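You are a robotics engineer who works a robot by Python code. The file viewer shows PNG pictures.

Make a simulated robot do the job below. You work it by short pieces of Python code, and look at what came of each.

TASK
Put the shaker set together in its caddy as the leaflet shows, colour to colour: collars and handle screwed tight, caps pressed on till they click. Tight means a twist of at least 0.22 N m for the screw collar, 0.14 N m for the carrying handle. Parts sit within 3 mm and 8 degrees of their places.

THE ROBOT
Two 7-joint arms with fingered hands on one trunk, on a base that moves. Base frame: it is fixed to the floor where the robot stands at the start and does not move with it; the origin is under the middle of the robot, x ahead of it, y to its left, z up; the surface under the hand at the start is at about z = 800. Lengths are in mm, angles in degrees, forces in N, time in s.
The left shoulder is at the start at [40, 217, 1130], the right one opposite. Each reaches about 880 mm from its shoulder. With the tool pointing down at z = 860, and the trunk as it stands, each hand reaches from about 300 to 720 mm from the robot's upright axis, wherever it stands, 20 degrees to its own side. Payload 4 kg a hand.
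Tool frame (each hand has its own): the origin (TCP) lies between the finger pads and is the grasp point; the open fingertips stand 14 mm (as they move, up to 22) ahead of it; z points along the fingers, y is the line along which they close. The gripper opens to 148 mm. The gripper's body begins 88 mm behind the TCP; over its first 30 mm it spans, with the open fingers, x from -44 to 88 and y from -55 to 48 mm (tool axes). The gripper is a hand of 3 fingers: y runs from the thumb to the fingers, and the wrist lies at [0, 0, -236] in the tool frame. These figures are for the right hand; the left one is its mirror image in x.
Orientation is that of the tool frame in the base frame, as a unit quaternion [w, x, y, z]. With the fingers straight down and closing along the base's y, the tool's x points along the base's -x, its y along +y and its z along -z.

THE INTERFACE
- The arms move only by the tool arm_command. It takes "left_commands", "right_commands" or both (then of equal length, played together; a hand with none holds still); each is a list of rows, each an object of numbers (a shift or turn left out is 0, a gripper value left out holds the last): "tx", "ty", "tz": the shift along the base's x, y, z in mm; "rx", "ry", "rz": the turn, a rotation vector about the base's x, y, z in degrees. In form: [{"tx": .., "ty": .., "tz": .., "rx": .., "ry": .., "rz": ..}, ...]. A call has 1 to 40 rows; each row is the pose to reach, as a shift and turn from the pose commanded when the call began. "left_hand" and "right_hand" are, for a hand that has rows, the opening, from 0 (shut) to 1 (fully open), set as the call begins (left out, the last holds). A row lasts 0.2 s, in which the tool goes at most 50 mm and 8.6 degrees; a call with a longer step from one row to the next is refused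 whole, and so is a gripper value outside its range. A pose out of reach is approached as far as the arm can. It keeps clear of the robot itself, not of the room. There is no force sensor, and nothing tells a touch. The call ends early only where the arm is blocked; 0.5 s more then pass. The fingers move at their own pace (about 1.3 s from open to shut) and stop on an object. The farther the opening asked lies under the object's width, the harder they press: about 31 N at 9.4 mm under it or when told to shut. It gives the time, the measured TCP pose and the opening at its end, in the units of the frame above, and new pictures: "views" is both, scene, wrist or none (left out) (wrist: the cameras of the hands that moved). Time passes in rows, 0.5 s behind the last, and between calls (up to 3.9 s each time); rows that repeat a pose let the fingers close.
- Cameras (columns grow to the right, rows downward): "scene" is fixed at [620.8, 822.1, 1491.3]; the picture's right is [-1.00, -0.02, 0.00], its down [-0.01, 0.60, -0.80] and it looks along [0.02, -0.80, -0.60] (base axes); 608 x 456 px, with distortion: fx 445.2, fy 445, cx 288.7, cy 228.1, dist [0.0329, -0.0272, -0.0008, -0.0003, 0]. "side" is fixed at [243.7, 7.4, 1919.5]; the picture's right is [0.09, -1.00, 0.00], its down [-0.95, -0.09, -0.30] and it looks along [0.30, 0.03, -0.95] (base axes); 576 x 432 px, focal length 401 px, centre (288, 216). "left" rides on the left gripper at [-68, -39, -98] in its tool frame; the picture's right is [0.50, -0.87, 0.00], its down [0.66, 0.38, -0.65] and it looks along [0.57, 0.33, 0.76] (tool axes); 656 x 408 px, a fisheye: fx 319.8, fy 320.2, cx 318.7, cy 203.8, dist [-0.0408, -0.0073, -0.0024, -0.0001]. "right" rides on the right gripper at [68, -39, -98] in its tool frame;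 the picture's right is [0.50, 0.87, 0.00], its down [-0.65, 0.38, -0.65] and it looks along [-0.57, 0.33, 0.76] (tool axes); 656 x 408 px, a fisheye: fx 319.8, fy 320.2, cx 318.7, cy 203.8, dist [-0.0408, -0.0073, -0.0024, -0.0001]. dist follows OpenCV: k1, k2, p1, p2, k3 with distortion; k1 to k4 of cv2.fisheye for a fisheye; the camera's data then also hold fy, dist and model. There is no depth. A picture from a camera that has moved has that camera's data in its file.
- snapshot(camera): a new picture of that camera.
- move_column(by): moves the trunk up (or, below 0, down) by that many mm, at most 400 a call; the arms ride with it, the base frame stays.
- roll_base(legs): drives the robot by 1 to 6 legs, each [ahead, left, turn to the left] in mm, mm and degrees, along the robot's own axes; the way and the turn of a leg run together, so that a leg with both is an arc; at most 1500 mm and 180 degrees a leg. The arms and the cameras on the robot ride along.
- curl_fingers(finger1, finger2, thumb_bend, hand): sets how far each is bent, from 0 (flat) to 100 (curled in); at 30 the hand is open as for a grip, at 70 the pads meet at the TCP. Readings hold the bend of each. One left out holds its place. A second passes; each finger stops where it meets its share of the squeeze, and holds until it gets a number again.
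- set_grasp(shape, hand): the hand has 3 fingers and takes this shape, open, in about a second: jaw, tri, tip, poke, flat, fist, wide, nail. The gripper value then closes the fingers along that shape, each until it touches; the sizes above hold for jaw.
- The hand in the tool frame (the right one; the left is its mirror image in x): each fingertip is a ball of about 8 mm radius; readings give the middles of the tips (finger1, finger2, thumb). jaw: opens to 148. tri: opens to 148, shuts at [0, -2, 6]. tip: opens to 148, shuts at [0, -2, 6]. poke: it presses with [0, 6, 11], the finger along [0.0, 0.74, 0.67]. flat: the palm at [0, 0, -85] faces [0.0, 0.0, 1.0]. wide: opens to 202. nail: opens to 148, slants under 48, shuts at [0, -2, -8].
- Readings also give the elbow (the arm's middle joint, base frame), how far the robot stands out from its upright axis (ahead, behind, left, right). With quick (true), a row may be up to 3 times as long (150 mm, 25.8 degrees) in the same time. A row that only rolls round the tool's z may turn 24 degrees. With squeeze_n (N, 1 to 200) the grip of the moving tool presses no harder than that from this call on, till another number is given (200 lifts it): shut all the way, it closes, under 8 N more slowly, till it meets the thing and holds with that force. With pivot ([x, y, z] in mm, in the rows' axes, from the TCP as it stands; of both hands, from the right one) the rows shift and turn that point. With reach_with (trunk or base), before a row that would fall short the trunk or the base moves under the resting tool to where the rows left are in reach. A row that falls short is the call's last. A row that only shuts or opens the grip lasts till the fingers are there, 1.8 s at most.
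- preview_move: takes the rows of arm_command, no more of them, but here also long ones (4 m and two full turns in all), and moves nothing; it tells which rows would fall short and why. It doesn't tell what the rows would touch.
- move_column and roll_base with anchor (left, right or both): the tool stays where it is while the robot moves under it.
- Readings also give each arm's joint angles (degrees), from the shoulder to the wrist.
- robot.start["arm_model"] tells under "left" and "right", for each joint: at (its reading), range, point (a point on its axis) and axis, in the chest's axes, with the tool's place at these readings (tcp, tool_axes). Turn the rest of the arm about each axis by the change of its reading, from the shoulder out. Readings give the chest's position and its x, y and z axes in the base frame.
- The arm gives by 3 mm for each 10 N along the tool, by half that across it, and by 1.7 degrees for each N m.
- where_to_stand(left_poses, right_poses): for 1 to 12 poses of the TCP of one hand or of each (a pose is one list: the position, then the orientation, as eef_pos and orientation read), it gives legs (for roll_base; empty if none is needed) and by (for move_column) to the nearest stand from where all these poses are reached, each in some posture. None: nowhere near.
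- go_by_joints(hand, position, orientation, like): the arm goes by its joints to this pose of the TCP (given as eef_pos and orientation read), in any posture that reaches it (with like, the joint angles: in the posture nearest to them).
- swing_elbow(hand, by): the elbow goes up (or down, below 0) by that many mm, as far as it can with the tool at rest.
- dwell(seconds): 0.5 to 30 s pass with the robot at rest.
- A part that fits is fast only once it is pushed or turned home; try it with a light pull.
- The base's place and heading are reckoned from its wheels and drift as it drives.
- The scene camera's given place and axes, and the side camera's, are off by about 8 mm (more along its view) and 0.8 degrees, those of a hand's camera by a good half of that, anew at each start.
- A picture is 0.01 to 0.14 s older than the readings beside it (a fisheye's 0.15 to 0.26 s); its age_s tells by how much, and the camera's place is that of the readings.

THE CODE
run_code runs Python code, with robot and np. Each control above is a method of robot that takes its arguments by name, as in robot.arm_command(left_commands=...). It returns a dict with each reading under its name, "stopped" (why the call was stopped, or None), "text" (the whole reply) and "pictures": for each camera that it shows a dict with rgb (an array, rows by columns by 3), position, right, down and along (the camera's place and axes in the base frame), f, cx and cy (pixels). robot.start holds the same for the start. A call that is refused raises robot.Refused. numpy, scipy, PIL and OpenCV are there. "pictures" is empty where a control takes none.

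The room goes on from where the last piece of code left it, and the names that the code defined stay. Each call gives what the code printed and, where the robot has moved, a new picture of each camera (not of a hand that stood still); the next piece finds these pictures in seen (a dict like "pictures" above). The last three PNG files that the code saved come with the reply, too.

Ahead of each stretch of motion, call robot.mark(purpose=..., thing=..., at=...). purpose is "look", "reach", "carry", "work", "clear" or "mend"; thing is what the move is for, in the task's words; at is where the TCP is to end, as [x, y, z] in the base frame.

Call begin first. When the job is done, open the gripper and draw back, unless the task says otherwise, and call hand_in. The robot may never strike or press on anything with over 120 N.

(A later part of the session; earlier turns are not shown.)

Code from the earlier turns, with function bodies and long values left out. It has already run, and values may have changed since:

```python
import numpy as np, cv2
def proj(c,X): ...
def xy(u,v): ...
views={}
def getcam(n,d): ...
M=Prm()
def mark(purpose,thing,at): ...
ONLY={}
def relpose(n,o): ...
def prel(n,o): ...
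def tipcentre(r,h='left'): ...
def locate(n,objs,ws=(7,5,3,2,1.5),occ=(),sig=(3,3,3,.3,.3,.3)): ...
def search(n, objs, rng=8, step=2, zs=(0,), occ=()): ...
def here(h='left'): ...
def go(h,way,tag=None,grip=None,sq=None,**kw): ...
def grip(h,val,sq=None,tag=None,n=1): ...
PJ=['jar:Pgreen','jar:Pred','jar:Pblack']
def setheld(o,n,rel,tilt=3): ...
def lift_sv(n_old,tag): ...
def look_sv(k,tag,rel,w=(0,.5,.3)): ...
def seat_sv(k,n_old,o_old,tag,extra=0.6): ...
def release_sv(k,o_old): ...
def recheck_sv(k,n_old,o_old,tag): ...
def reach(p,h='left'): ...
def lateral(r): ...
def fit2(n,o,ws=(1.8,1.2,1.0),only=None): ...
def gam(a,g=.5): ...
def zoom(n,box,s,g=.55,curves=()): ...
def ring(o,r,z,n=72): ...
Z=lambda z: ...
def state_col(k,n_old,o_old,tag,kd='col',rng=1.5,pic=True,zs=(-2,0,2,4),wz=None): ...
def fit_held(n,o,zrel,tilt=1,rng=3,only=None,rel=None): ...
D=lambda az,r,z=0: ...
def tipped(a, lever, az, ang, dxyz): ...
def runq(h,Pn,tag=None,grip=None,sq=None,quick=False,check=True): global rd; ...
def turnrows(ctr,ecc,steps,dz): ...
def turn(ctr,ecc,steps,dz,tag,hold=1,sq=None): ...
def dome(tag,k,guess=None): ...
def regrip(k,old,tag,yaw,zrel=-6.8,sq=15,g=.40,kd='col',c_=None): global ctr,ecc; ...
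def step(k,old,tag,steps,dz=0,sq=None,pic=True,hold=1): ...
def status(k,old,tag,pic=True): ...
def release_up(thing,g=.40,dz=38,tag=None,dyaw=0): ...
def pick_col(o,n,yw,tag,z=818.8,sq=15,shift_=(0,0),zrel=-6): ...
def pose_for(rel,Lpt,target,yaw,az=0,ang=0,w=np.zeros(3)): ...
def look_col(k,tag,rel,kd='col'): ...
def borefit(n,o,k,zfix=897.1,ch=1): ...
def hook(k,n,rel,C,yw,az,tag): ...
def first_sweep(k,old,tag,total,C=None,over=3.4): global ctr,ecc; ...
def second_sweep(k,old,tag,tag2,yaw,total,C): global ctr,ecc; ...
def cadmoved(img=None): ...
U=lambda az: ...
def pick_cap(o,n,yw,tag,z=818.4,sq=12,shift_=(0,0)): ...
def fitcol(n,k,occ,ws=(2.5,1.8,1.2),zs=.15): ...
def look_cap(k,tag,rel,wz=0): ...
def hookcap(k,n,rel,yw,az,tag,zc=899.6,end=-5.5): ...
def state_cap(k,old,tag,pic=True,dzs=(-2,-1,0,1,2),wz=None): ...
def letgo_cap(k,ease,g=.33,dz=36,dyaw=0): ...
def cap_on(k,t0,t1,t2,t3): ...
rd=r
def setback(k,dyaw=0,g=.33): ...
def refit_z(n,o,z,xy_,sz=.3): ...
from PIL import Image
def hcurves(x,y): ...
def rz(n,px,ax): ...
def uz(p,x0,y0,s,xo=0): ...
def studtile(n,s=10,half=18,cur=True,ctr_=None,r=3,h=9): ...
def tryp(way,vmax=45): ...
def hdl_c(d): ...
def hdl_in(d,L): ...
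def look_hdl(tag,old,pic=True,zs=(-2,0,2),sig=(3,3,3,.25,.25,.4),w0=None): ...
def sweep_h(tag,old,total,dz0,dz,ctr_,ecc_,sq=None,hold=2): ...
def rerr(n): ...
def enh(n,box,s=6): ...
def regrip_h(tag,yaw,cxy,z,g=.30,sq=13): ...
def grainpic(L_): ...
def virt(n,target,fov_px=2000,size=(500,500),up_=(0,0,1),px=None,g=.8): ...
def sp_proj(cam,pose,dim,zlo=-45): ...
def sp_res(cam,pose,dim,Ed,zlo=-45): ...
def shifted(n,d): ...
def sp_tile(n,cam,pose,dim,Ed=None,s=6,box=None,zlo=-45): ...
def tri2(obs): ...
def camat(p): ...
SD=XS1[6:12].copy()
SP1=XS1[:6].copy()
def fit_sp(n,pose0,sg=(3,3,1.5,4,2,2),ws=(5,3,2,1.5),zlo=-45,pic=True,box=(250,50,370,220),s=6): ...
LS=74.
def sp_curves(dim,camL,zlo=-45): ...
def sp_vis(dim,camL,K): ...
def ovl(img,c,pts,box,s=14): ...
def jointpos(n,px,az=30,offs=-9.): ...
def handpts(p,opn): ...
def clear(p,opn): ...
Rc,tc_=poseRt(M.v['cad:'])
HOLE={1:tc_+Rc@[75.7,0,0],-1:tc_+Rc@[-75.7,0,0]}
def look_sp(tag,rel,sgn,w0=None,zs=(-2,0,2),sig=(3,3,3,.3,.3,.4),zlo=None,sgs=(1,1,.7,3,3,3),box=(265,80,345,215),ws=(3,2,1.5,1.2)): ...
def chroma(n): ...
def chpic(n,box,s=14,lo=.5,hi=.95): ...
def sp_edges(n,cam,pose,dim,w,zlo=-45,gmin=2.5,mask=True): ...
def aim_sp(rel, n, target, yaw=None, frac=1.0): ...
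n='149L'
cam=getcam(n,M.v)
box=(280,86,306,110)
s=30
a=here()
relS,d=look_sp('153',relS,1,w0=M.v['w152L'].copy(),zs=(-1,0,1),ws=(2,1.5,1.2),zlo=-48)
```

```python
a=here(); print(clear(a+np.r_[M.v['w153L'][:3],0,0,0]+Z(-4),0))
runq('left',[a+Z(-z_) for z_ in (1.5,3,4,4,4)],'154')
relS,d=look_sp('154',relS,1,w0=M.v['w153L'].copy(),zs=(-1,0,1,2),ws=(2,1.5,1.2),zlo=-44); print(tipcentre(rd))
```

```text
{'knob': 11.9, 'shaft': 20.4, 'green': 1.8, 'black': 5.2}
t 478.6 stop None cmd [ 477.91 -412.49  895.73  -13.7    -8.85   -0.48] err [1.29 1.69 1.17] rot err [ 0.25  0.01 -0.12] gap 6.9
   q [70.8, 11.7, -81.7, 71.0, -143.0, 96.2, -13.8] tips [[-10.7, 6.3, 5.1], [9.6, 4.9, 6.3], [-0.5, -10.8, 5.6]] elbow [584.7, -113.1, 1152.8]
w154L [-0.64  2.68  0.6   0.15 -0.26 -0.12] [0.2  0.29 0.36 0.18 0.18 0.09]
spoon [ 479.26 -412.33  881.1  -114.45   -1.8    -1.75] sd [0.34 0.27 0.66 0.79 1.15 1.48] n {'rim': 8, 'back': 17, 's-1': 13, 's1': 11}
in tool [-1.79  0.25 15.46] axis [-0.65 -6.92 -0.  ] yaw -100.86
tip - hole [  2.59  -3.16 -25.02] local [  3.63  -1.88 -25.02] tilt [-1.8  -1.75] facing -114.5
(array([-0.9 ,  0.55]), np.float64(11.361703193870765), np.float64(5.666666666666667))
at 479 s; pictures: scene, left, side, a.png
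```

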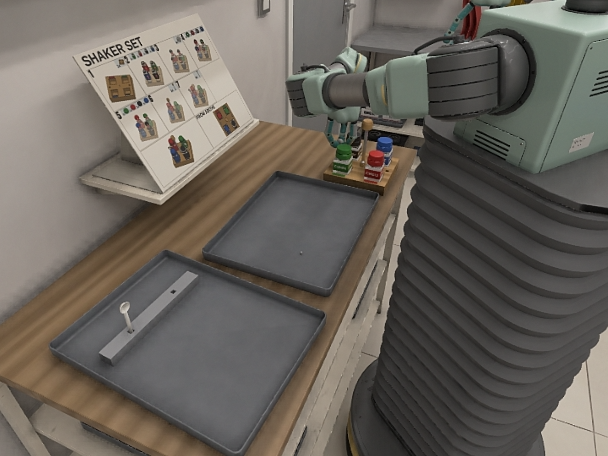

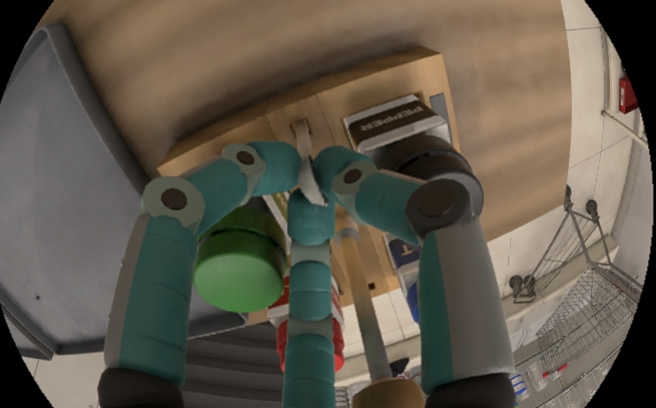

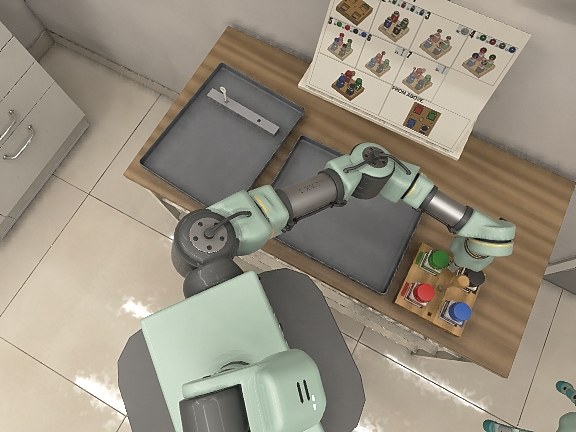

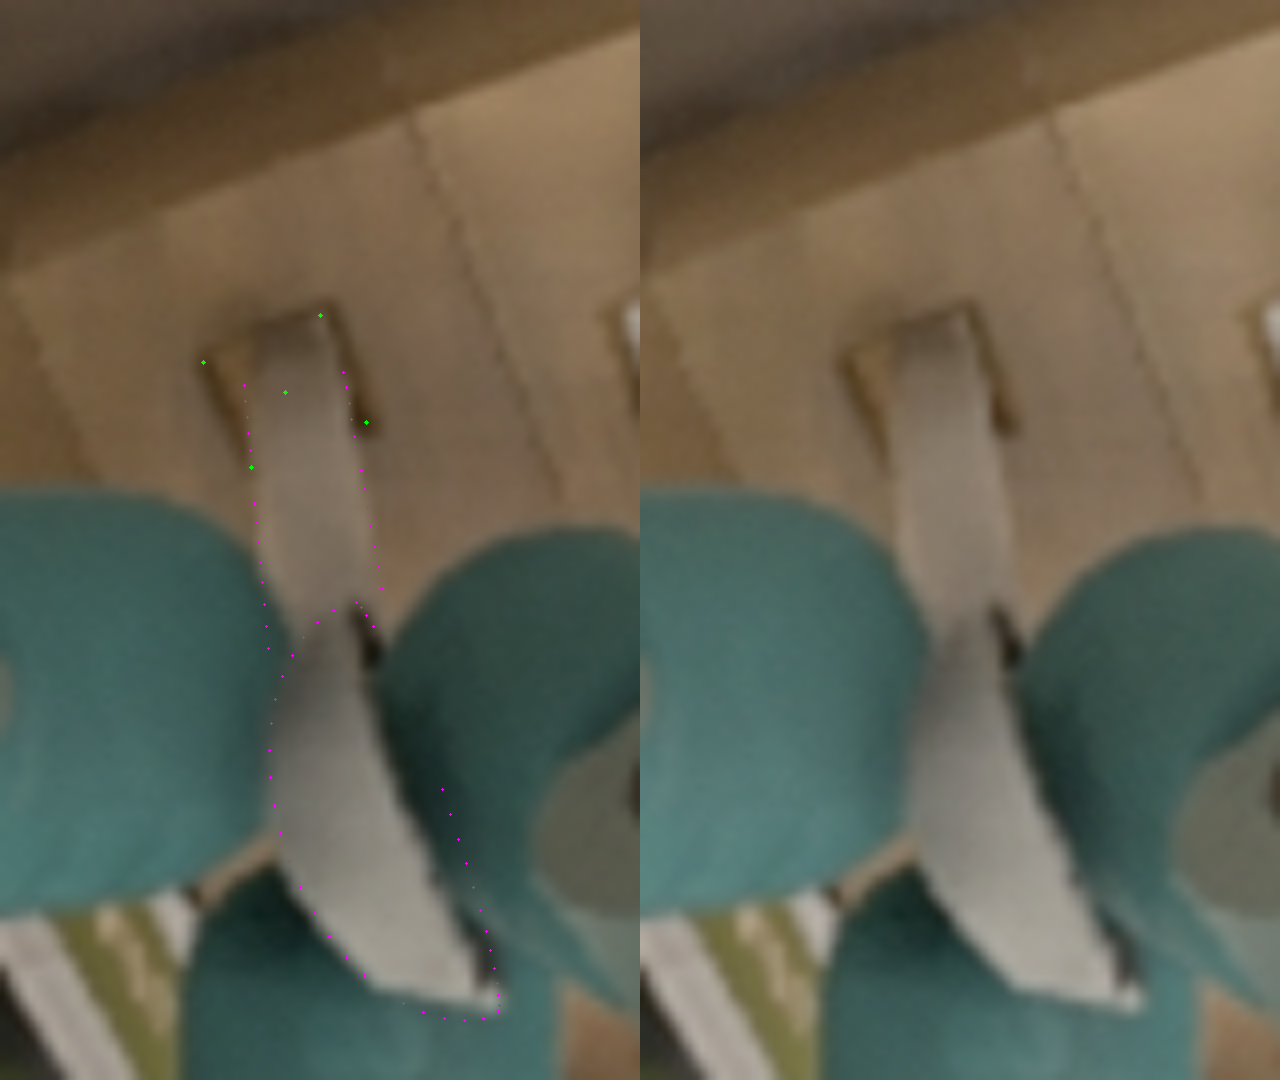

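```python
a=here(); mark('clear','spoon',a+Z(34))
runq('left',[a,a+Z(.5),a+Z(3),a+Z(10),a+Z(20),a+Z(29),a+Z(33),a+Z(33),a+Z(33)],'155',grip=.17)
n='155L'; M.v['w'+n][:]=M.v['w154L']
for j in PJ: ONLY[n,j]=['sh','l1','l2']
oc=['hdl:P']+[q for q in M.v if q[:5] in('col:P','cap:P')]
search(n,PJ+['cad:'],3,1,zs=(-1,0,1),occ=PJ+oc); locate(n,PJ+['cad:'],ws=(3,2,1.5),occ=oc,sig=(3,3,3,.3,.3,.4))
USECH=0
XA=fit_sp(n,np.r_[HOLE[1][:2],880,-114,0,0],sg=(2,2,2,5,2,2),zlo=-40,ws=(5,3,2,1.5),box=(270,85,350,200),s=8)
```

```text
t 481.5 stop None cmd [ 477.91 -412.49  928.73  -13.7    -8.85   -0.48] err [0.29 1.59 0.47] rot err [ 0.25  0.01 -0.12] gap 25.3
   q [74.2, 12.6, -81.8, 73.6, -141.5, 99.3, -13.8] tips [[-17.8, 9.7, 5.3], [18.3, 9.7, 6.2], [0.3, -21.0, 5.9]] elbow [591.8, -113.2, 1176.7]
w155L [ 0.18  2.41  0.29  0.22 -0.21 -0.08] [0.29 0.33 0.39 0.16 0.18 0.09]
spoon [ 479.56 -413.51  878.72 -113.87    0.87    0.97] sd [0.62 0.47 1.63 0.93 1.1  1.45] n {'rim': 14, 'back': 20, 's-1': 9, 's1': 9}
at 482 s; pictures: scene, left, side, a.png
```

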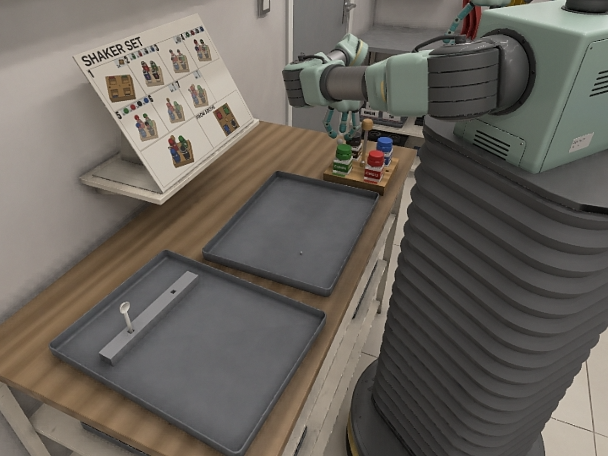

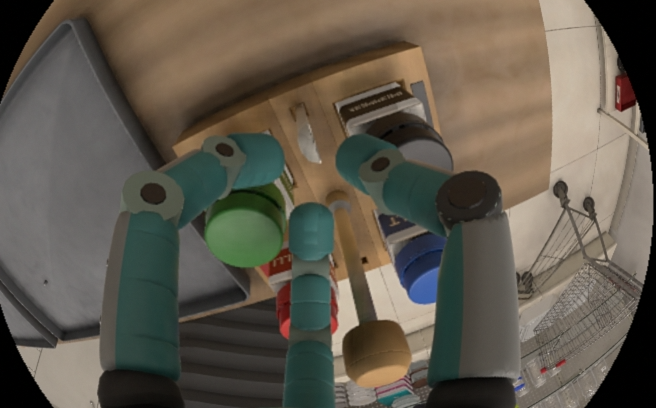

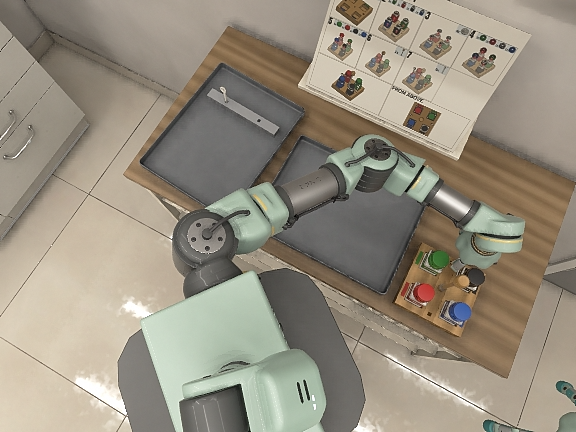

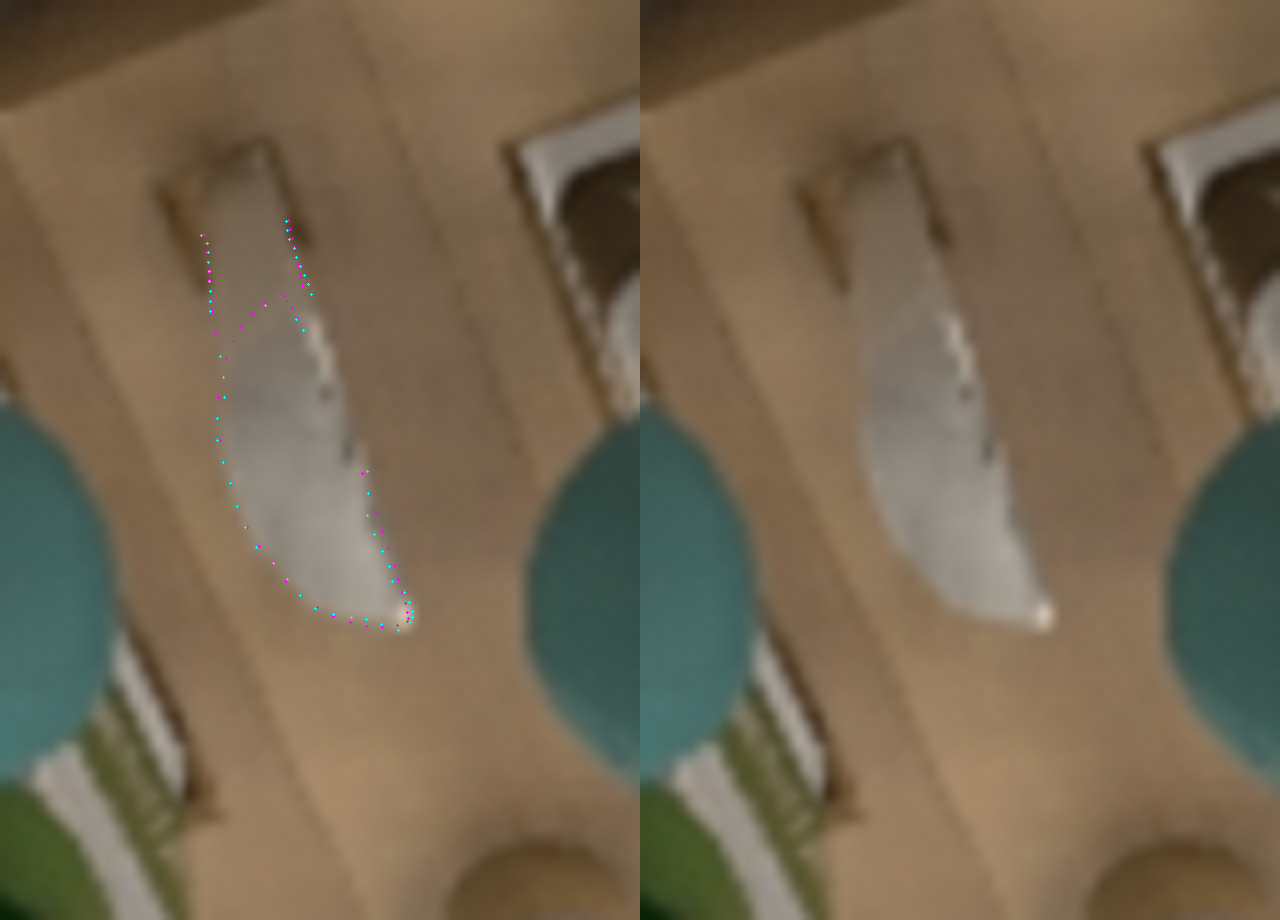

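```python
for tl_ in (8.7,4,0,-5):
  for yw in (-13.7,-23.2,-32):
    row=[]
    for dep in (10,15,20,25):
        z=832.2-dep+LS+16; v=-tl_*np.array([np.cos(np.radians(-23.2)),np.sin(np.radians(-23.2))])
        p=np.r_[HOLE[-1][:2]+16*np.sin(np.radians(tl_))*np.array([np.cos(np.radians(66.8)),np.sin(np.radians(66.8))]),z,yw,v]
        c0_,c1_=clear(p,0),clear(p,.45); row.append((min(c0_.values()),min(c1_.values())))
    print(tl_,yw,row)
def wayto(yw):
    return [(*xy(640,-170)[:2],950,-13.7+(yw+13.7)*.05,-7,0),(*xy(682,0)[:2],952,-13.7+(yw+13.7)*.3,-3,0),(*xy(698,380)[:2],945,-13.7+(yw+13.7)*.8,0,0),(*xy(735,560)[:2],928,yw,0,0),(SP1[0],SP1[1]-1,921,yw,0,0),(SP1[0],SP1[1]-1,894,yw,0,0)]
for yw in (-117.2,-130,2.8): print(yw,end=' '); tryp(wayto(yw))
```

```text
8.7 -13.7 [(2.8, -0.2), (-1.7, -4.0), (-5.1, -8.1), (-7.7, -10.7)]
8.7 -23.2 [(4.9, 2.8), (1.0, -1.2), (-1.6, -4.8), (-3.7, -6.4)]
8.7 -32 [(7.7, 6.3), (4.4, 2.9), (2.3, 0.3), (0.7, -0.8)]
4 -13.7 [(4.9, 1.8), (0.6, -1.7), (-2.8, -6.0), (-5.0, -8.9)]
4 -23.2 [(7.0, 4.6), (3.2, 1.2), (0.5, -2.4), (-1.2, -3.7)]
4 -32 [(9.7, 8.0), (6.5, 5.1), (4.3, 2.5), (3.0, 1.6)]
0 -13.7 [(6.8, 3.6), (2.6, 0.3), (-0.8, -3.8), (-2.6, -7.2)]
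0 -23.2 [(8.8, 6.2), (5.1, 3.2), (2.4, -0.3), (1.0, -2.0)]
0 -32 [(10.6, 7.3), (8.3, 6.9), (6.1, 4.4), (5.1, 3.3)]
-5 -13.7 [(4.2, 1.4), (0.1, -2.3), (-2.7, -6.8), (-4.7, -8.2)]
-5 -23.2 [(6.3, 4.3), (3.0, 0.6), (0.9, -2.0), (-0.5, -2.9)]
-5 -32 [(8.7, 5.0), (6.5, 5.0), (4.9, 3.3), (4.0, 2.9)]
-117.2 21 left hand would fall short: row 18, 19, 20, 21 (row 18: joint 7 at its end (1 is at the shoulder); short by 19.0 mm and 2.0 degrees; another posture of the arm reaches the last pose; with reach_with the robot looks for a place from which the rows are in reach)
left fingertips at the last pose, as now bent (base frame): [[923.0, 241.0, 890.0], [940.0, 273.0, 889.0], [904.0, 271.0, 889.0]]
-130 21 left hand would fall short: row 17, 18, 19, 20, 21 (row 17: joint 7 at its end (1 is at the shoulder); short by 18.0 mm and 3.0 degrees; another posture of the arm reaches the last pose; with reach_with the robot looks for a place from which the rows are in reach)
left fingertips at the last pose, as now bent (base frame): [[919.0, 241.0, 890.0], [942.0, 269.0, 889.0], [906.0, 275.0, 889.0]]
2.8 21 every row is in reach
left fingertips at the last pose, as now bent (base frame): [[940.0, 272.0, 890.0], [904.0, 270.0, 889.0], [923.0, 240.0, 889.0]]
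at 482 s; pictures: scene, side
```

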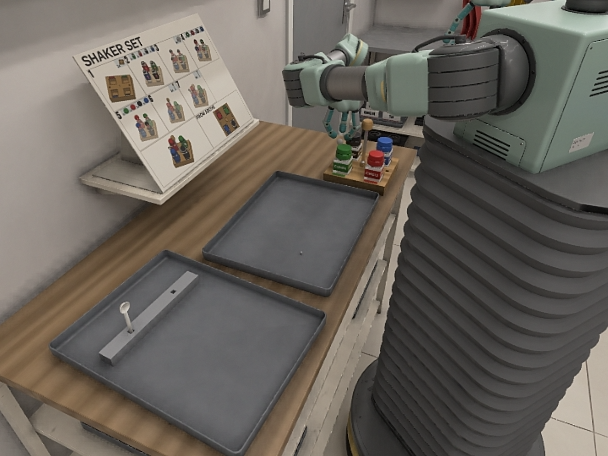

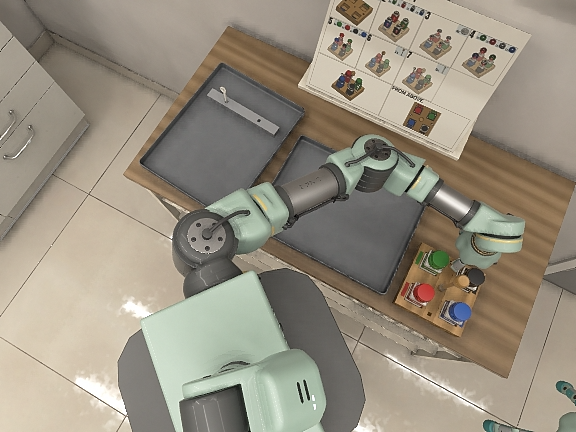

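```python
YP=-6.
tg=np.r_[SP1[0]+0.8,SP1[1]-0.5,921,YP,0,0]; mark('reach','spoon',tg)
go('left',[(*xy(640,-170)[:2],946,-13.3,-7,0),(*xy(682,0)[:2],950,-11,-3,0),(*xy(698,380)[:2],942,-8,0,0),(*xy(735,560)[:2],927,YP,0,0),tuple(tg)],tag='156',grip=.28,hold=2)
n='156L'; M.v['w'+n][:3]=[-0.8,0.5,0.8]; X1=fit_sp(n,SP1,sg=(3,3,.8,2,1,1)); print(tipcentre(rd))
```

```text
t 487.1 stop None cmd [922.12 260.29 921.    -6.     0.     0.  ] err [0.88 1.41 2.2 ] rot err [-0.11  0.01 -0.07] gap 41.3
   q [56.7, 97.4, -87.7, 68.8, -94.4, 74.2, -88.8] tips [[-24.0, 14.2, 5.7], [25.2, 13.9, 6.8], [0.0, -27.4, 5.9]] elbow [685.5, 357.8, 1277.8]
spoon [919.6  261.05 877.63 150.04  -0.37  -0.29] sd [0.33 0.26 0.65 1.14 0.51 0.6 ] n {'rim': 22, 'back': 17, 's-1': 16, 's1': 15}
(array([0.52, 0.62]), np.float64(28.02678299407165), np.float64(6.133333333333333))
at 487 s; pictures: scene, left, side, a.png
```

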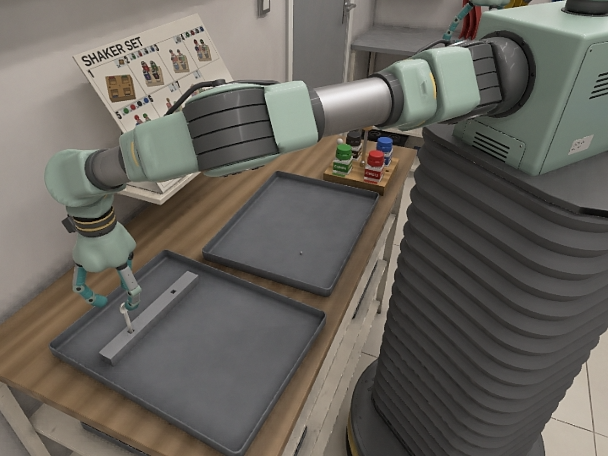

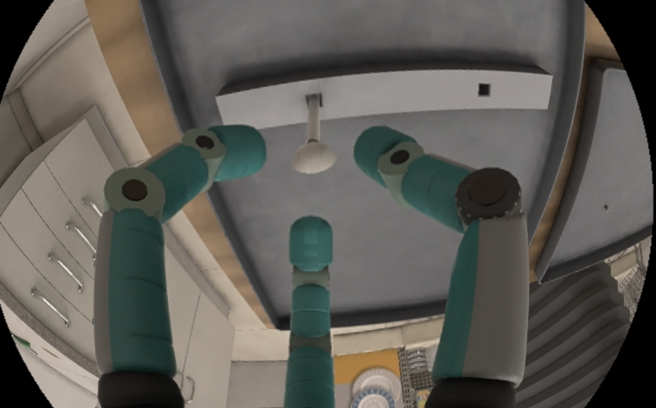

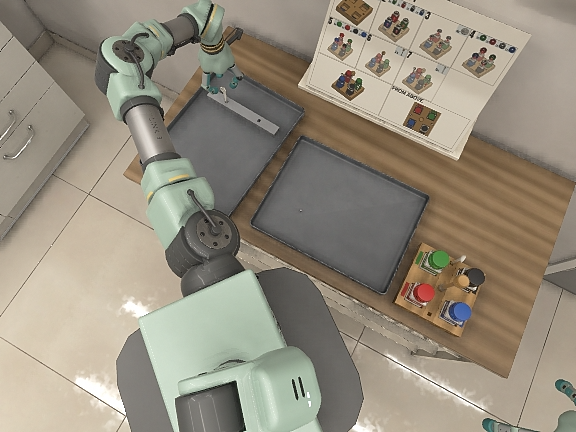

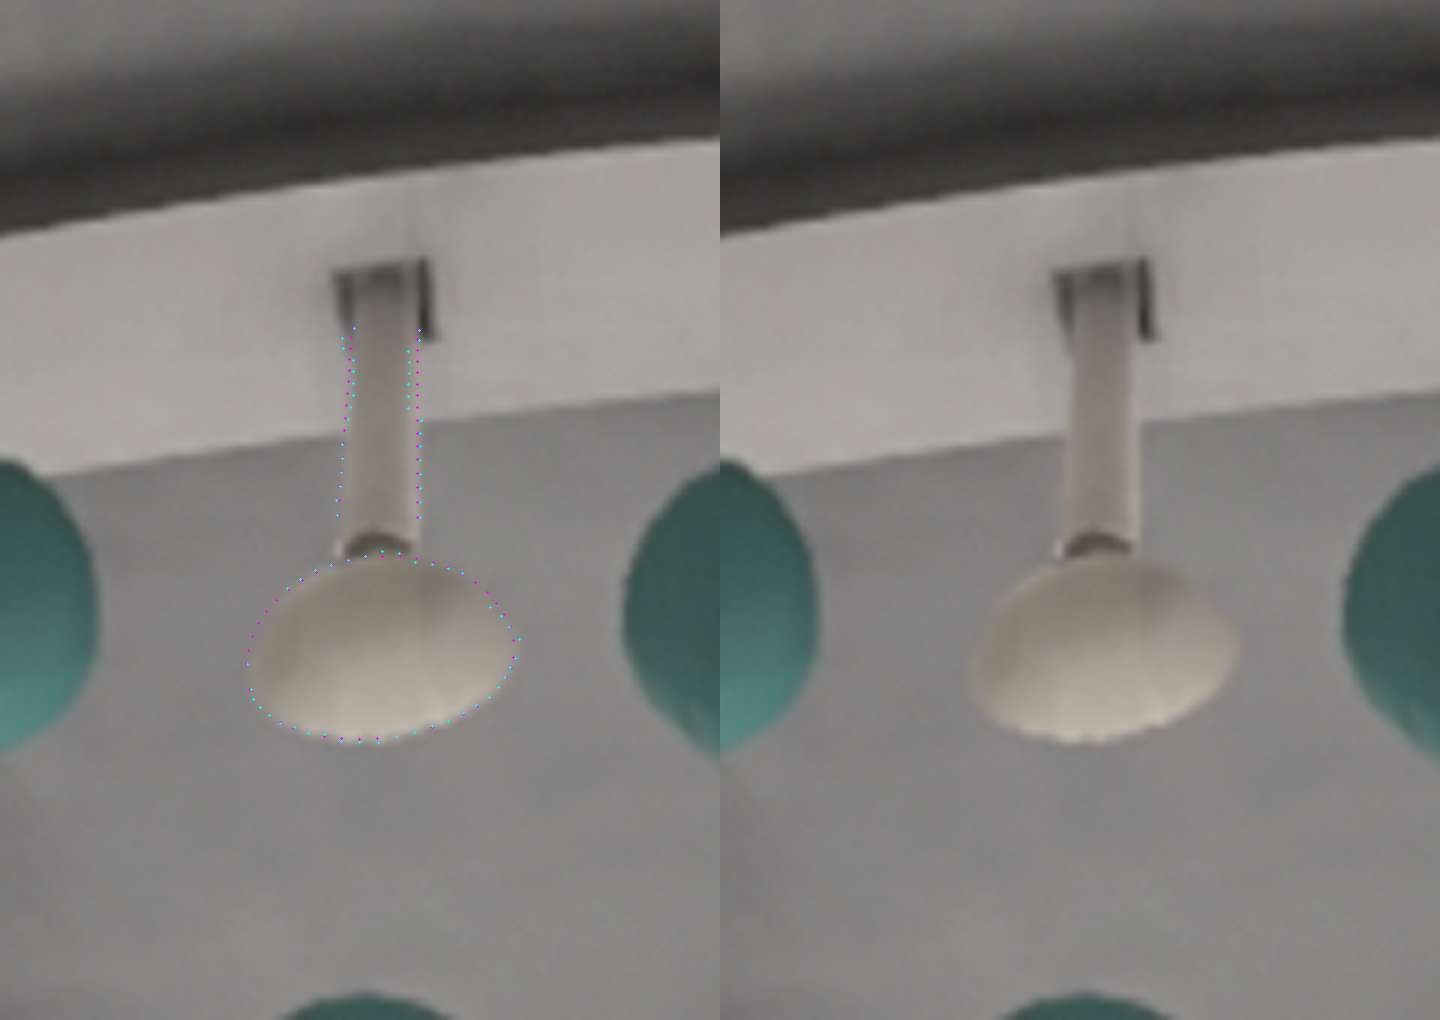

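```python
a=here(); t=a.copy(); t[:2]+=[-1.5,0.0]; t[2]=893.5; m=t.copy(); m[2]=908
mark('reach','spoon',t)
go('left',[m,t],vmax=14)
grip('left',0,6,'157',n=2)
n='157L'; M.v['w'+n][:3]=[-0.8,0.5,1.1]; X1b=fit_sp(n,np.r_[919.8,260.9,877.5,150,0,0],sg=(2,2,1,4,2,2),zlo=-52,ws=(3,2,1.5,1.2)); print(tipcentre(rd),lateral(rd))
M.add('spx:h157',X1b,[1]*6); prel(n,'spx:h157')
```

```text
t 488.3 stop None cmd [920.62 260.29 893.5   -6.     0.     0.  ] err [1.88 2.41 0.4 ] rot err [0.   0.   0.04] gap 41.3
   q [55.1, 95.3, -91.3, 67.0, -89.7, 68.7, -88.2] tips [[-24.0, 14.2, 5.7], [25.2, 13.9, 6.8], [0.0, -27.4, 5.9]] elbow [690.4, 347.9, 1268.3]
t 490.7 stop None cmd [920.62 260.29 893.5   -6.     0.     0.  ] err [1.38 1.41 0.5 ] rot err [0.   0.   0.04] gap 6.4
   q [55.0, 95.3, -91.2, 67.2, -89.8, 68.7, -88.0] tips [[-10.0, 5.2, 5.0], [9.2, 6.6, 5.1], [-0.7, -7.9, 5.3]] elbow [690.4, 347.9, 1268.3]
spoon [919.21 260.57 877.57 149.91  -0.12  -0.6 ] sd [0.79 0.61 0.91 3.48 1.17 1.49] n {'rim': 7, 'back': 0, 's-1': 3, 's1': 3}
(array([-0.14,  2.35]), np.float64(10.263227408285374), np.float64(5.133333333333333)) [0.5, 1.12, -0.7]
in tool [ 0.59 -0.29 17.03] axis [ 0.6   0.06 -0.  ] yaw 155.91
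at 491 s; pictures: scene, left, side, a.png
```

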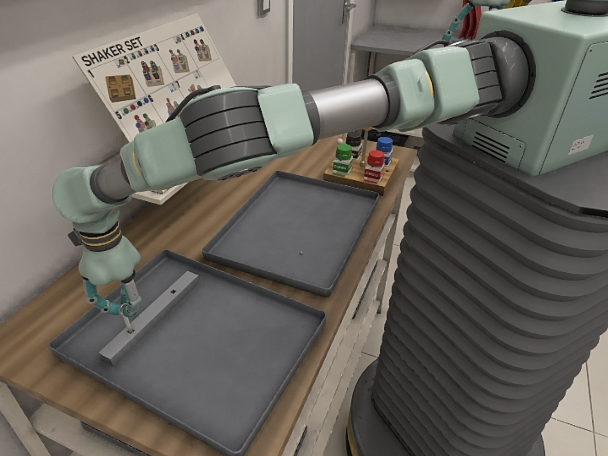

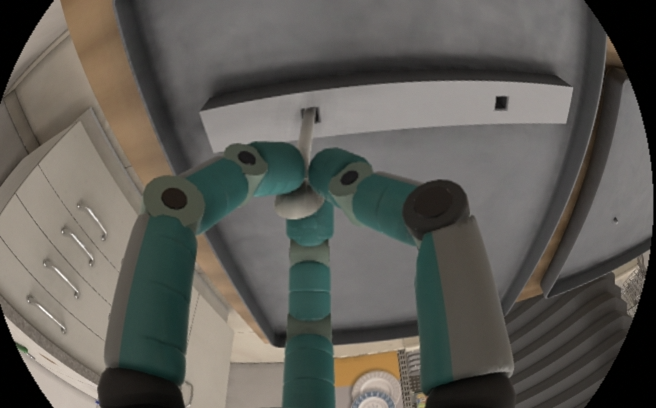

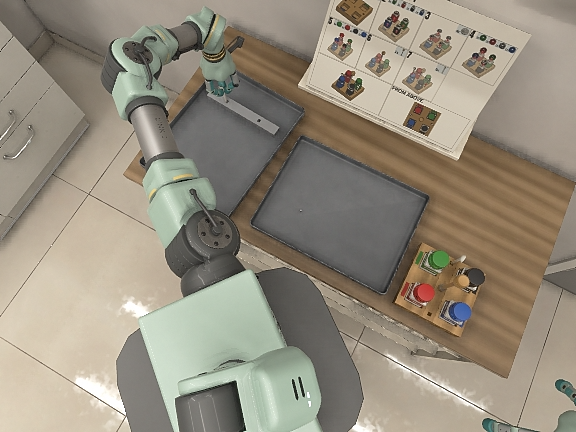

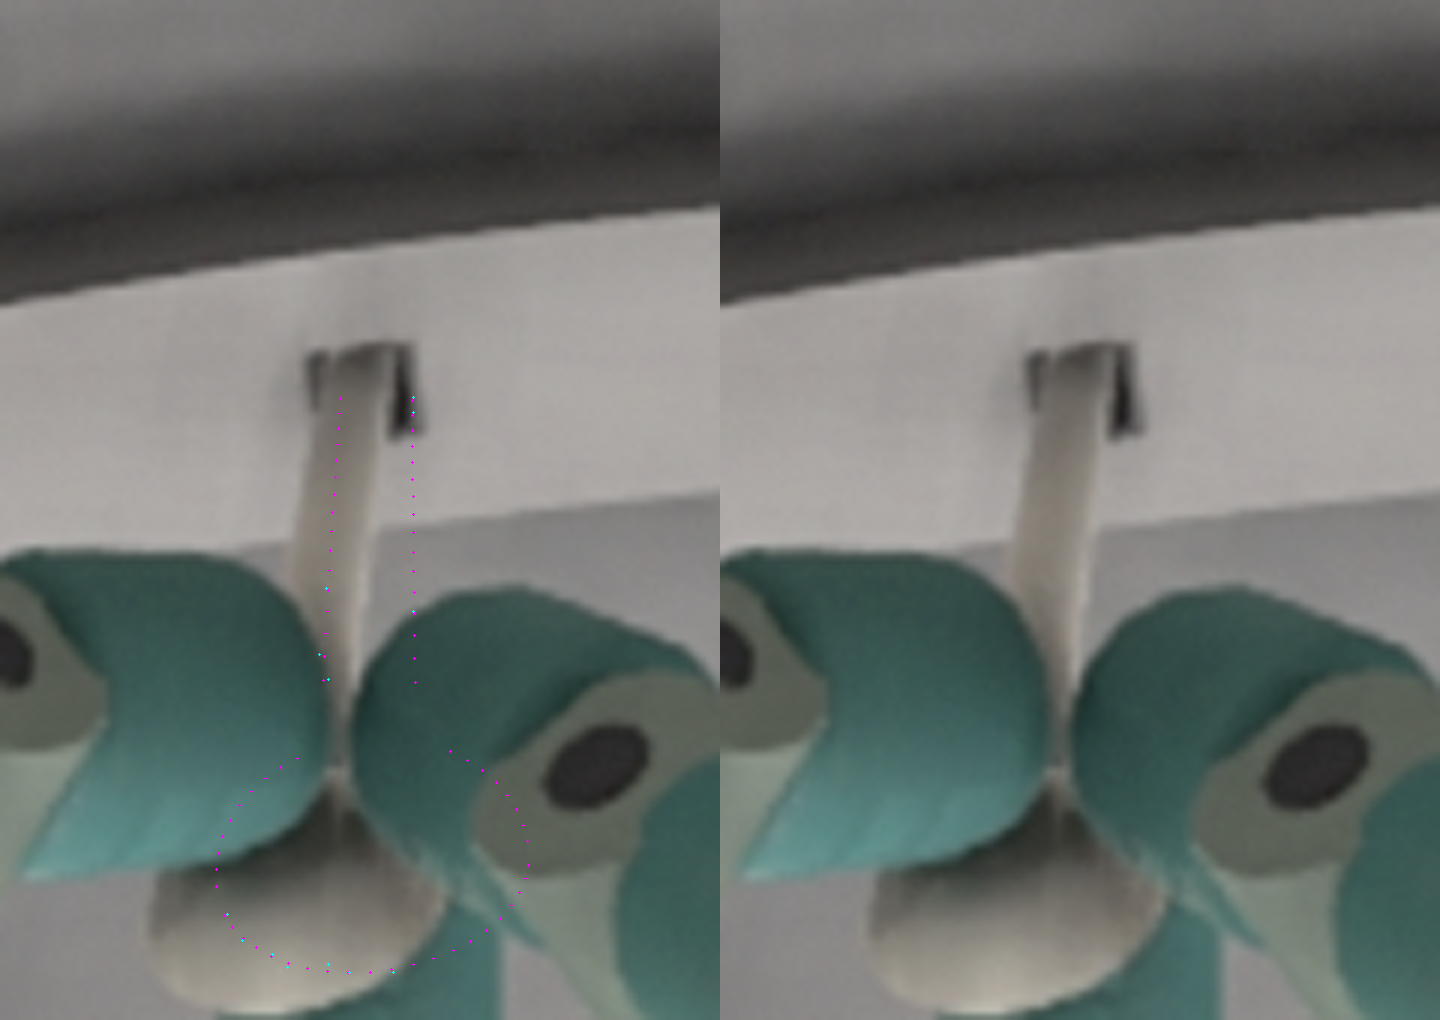

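```python
n='157L'; cam=getcam(n,M.v)
lf=np.array([np.cos(np.radians(54)),np.sin(np.radians(54))]); fw=np.array([np.cos(np.radians(144)),np.sin(np.radians(144))])
dxy=3.8*lf+1.8*fw; tl=np.degrees(np.array([-dxy[1],dxy[0]])/60)
X1b=fit_sp(n,np.r_[np.array([919.8,260.9])+dxy,877.5,150,tl],sg=(2,2,1,8,2,2),zlo=-52,ws=(5,3,2,1.5,1.2),box=(250,90,370,240))
M.add('spx:h157',X1b,[1]*6); prel(n,'spx:h157')
R,t=relpose(n,'spx:h157'); print('tips in spoon frame',[(R.T@(np.array(p)-t)-[0,0,SD[4]]).round(1) for p in rd['left_fingertips']]); print(rd['left_bend'])
R,t=relpose('148bL','spx:h148b'); print('first spoon',[(R.T@(np.array(p)-t)-[0,0,SD[4]]).round(1) for p in views['148bL']['rd']['left_fingertips']], views['148bL']['rd']['left_bend'])
```

```text
spoon [919.67 266.38 878.13 157.35  -3.27   0.24] sd [0.72 0.65 0.93 1.42 1.09 1.04] n {'rim': 20, 'back': 5, 's-1': 10, 's1': 9}
in tool [ 0.73  5.54 16.47] axis [ 0.1   3.28 -0.  ] yaw 163.38
tips in spoon frame [array([-10.6,  -2.1,   0.1]), array([8.2, 2. , 0.1]), array([-5.4, 13.1, -1. ])]
[69.0, 69.0, 69.0]
first spoon [array([-9. ,  8.2, -0.9]), array([ -5.1, -10.5,  -1.4]), array([9.5, 0.9, 1.1])] [68.0, 69.0, 69.0]
at 491 s; pictures: a.png
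```

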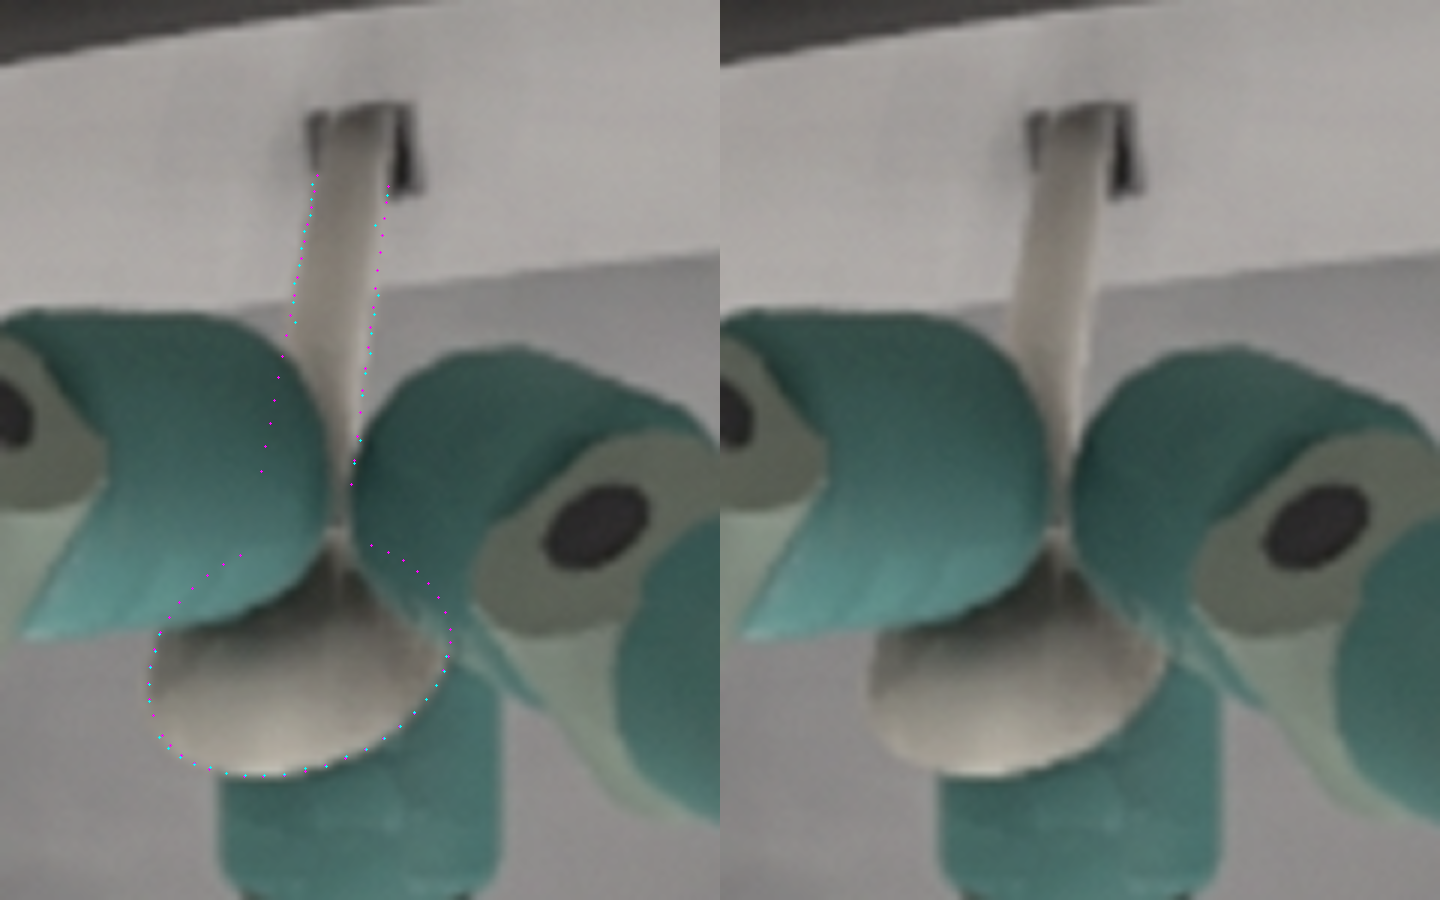

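```python
a=here(); mark('carry','spoon',np.r_[340,-352,930]); s_=np.array([0.2,-4.6,0,0,0,0])
runq('left',[a+s_*.4+Z(1),a+s_*.8+Z(4),a+s_+Z(8),a+s_+Z(12),a+s_+Z(13),a+s_+Z(13),a+s_+Z(13)],'158')
def held_sp(tag,old,zlo,w,**k):
    n=tag+'L'; o='spx:h'+tag; M.v['w'+n][:3]=w; setheld(o,n,relpose(old+'L','spx:h'+old),2)
    M.v[o][:]=fit_sp(n,M.v[o],zlo=zlo,**k); prel(n,o); R,t=relpose(n,o)
    print('tips in spoon frame',[(R.T@(np.array(p)-t)-[0,0,SD[4]]).round(1) for p in views[n]['rd']['left_fingertips']])
held_sp('158','157',-62,[-0.8,0.5,1.1],sg=(1.5,1.5,1,6,3,3),ws=(6,4,3,2,1.5,1.2),box=(250,90,370,240))
```

```text
t 492.3 stop None cmd [920.82 255.69 906.5   -6.     0.     0.  ] err [1.08 0.71 0.7 ] rot err [0.   0.   0.04] gap 5.0
   q [55.5, 96.1, -89.0, 68.5, -92.5, 71.4, -87.5] tips [[-9.0, 6.0, 5.4], [10.1, 4.6, 5.5], [-0.7, -7.9, 5.3]] elbow [687.9, 352.5, 1270.4]
spoon [919.73 262.39 891.79 165.08  -1.19  -0.27] sd [0.71 0.64 0.97 1.42 1.28 1.33] n {'rim': 17, 'back': 6, 's-1': 13, 's1': 10}
in tool [ 0.94  6.14 15.81] axis [ 0.38  1.16 -0.  ] yaw 171.08
tips in spoon frame [array([-9.9, -1.2, -1. ]), array([ 8.7,  3.1, -1. ]), array([-3.9, 13.8, -1.1])]
at 492 s; pictures: scene, left, side, a.png
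```

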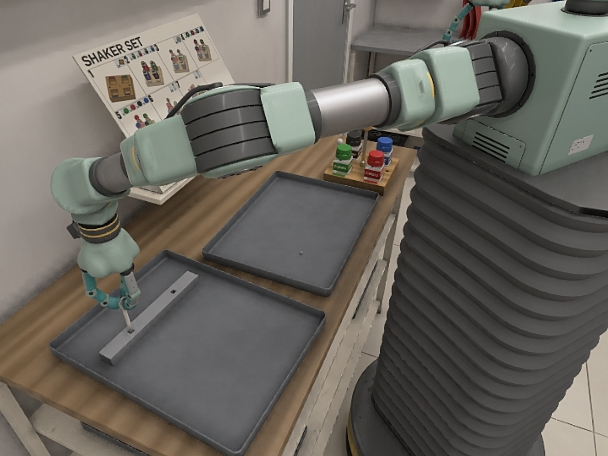

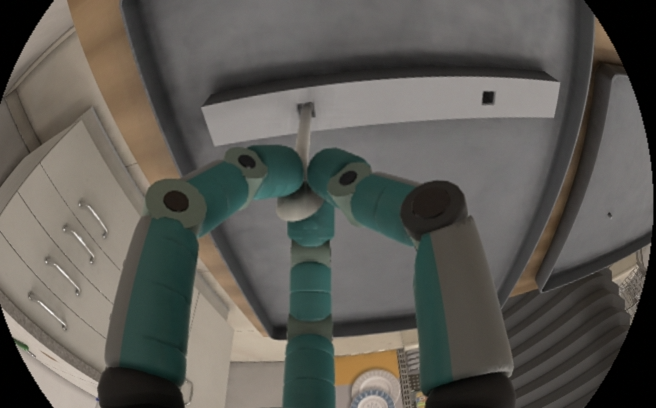

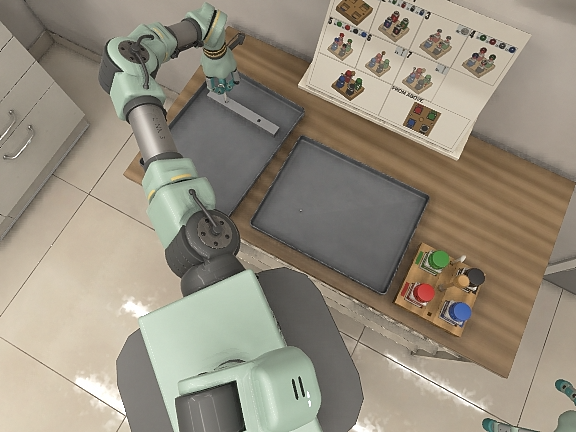

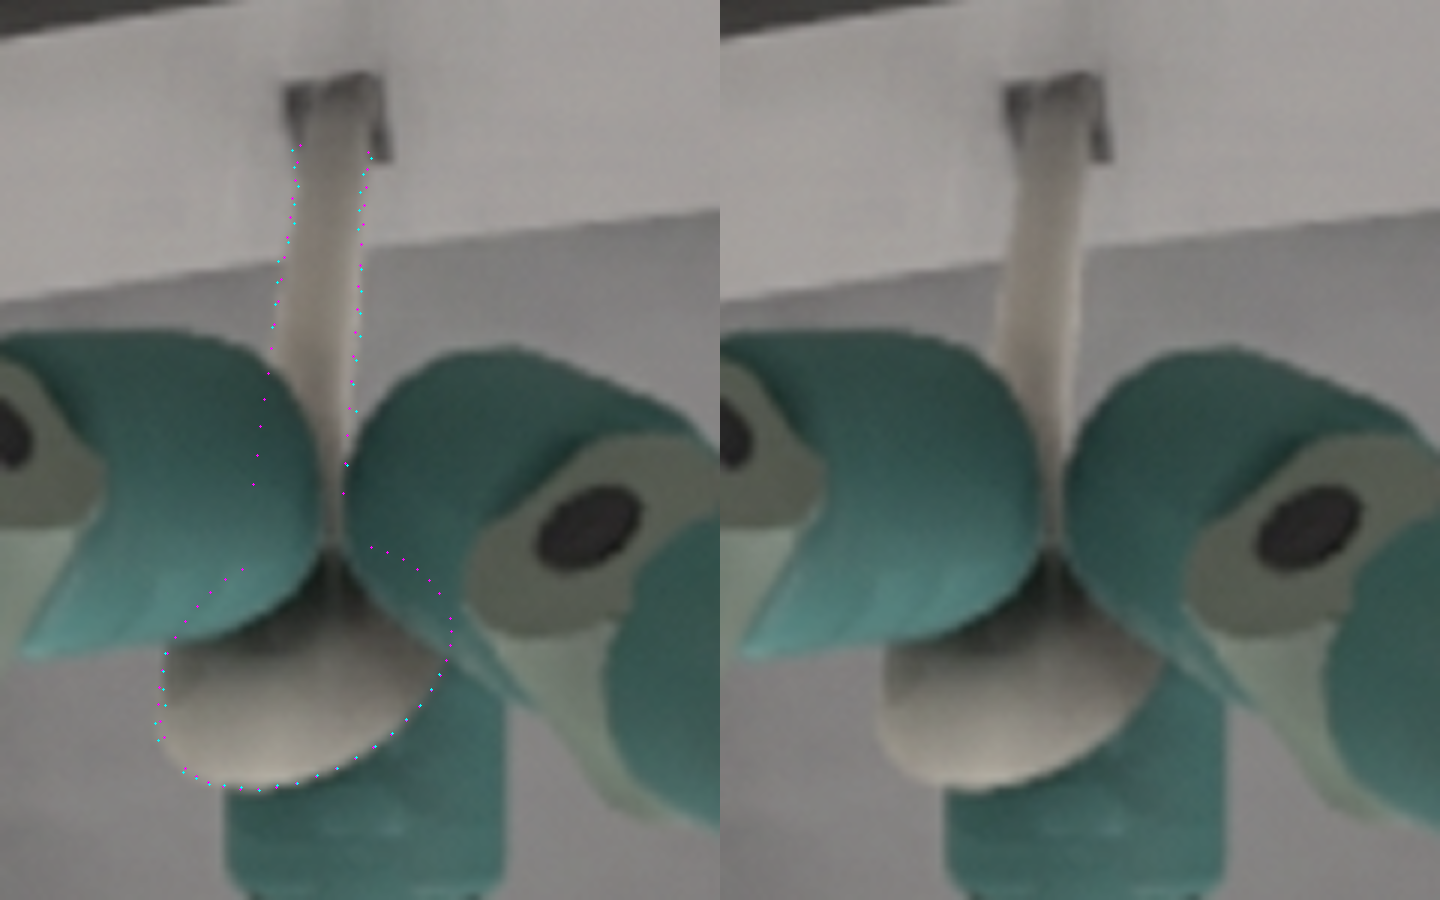

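```python
a=here()
runq('left',[a+Z(z_) for z_ in (3,7,11,15,17,17,17)],'159')
held_sp('159','158',None,[-0.8,0.5,1.1],sg=(1.5,1.5,1,6,4,4),ws=(7,5,3,2,1.5,1.2),box=(250,80,370,240))
```

```text
t 494.0 stop None cmd [920.82 255.69 923.5   -6.     0.     0.  ] err [1.78 1.51 0.3 ] rot err [0.   0.   0.04] gap 5.6
   q [55.8, 97.5, -86.5, 69.7, -94.8, 74.5, -87.9] tips [[-10.2, 6.2, 4.7], [10.1, 4.6, 5.5], [-0.7, -7.9, 5.3]] elbow [687.0, 355.2, 1277.9]
spoon [920.46 262.04 909.15 164.99  -4.32  -3.45] sd [0.58 0.53 0.86 1.5  0.3  0.3 ] n {'rim': 18, 'back': 6, 's-1': 11, 's1': 12, 'tip': 11}
in tool [ 0.17  5.86 15.45] axis [ 3.87  3.94 -0.  ] yaw 171.13
tips in spoon frame [array([-11. ,  -1.4,  -1.3]), array([ 8.8,  3.4, -0.9]), array([-3.8, 14. , -2.2])]
at 494 s; pictures: scene, left, side, a.png
```

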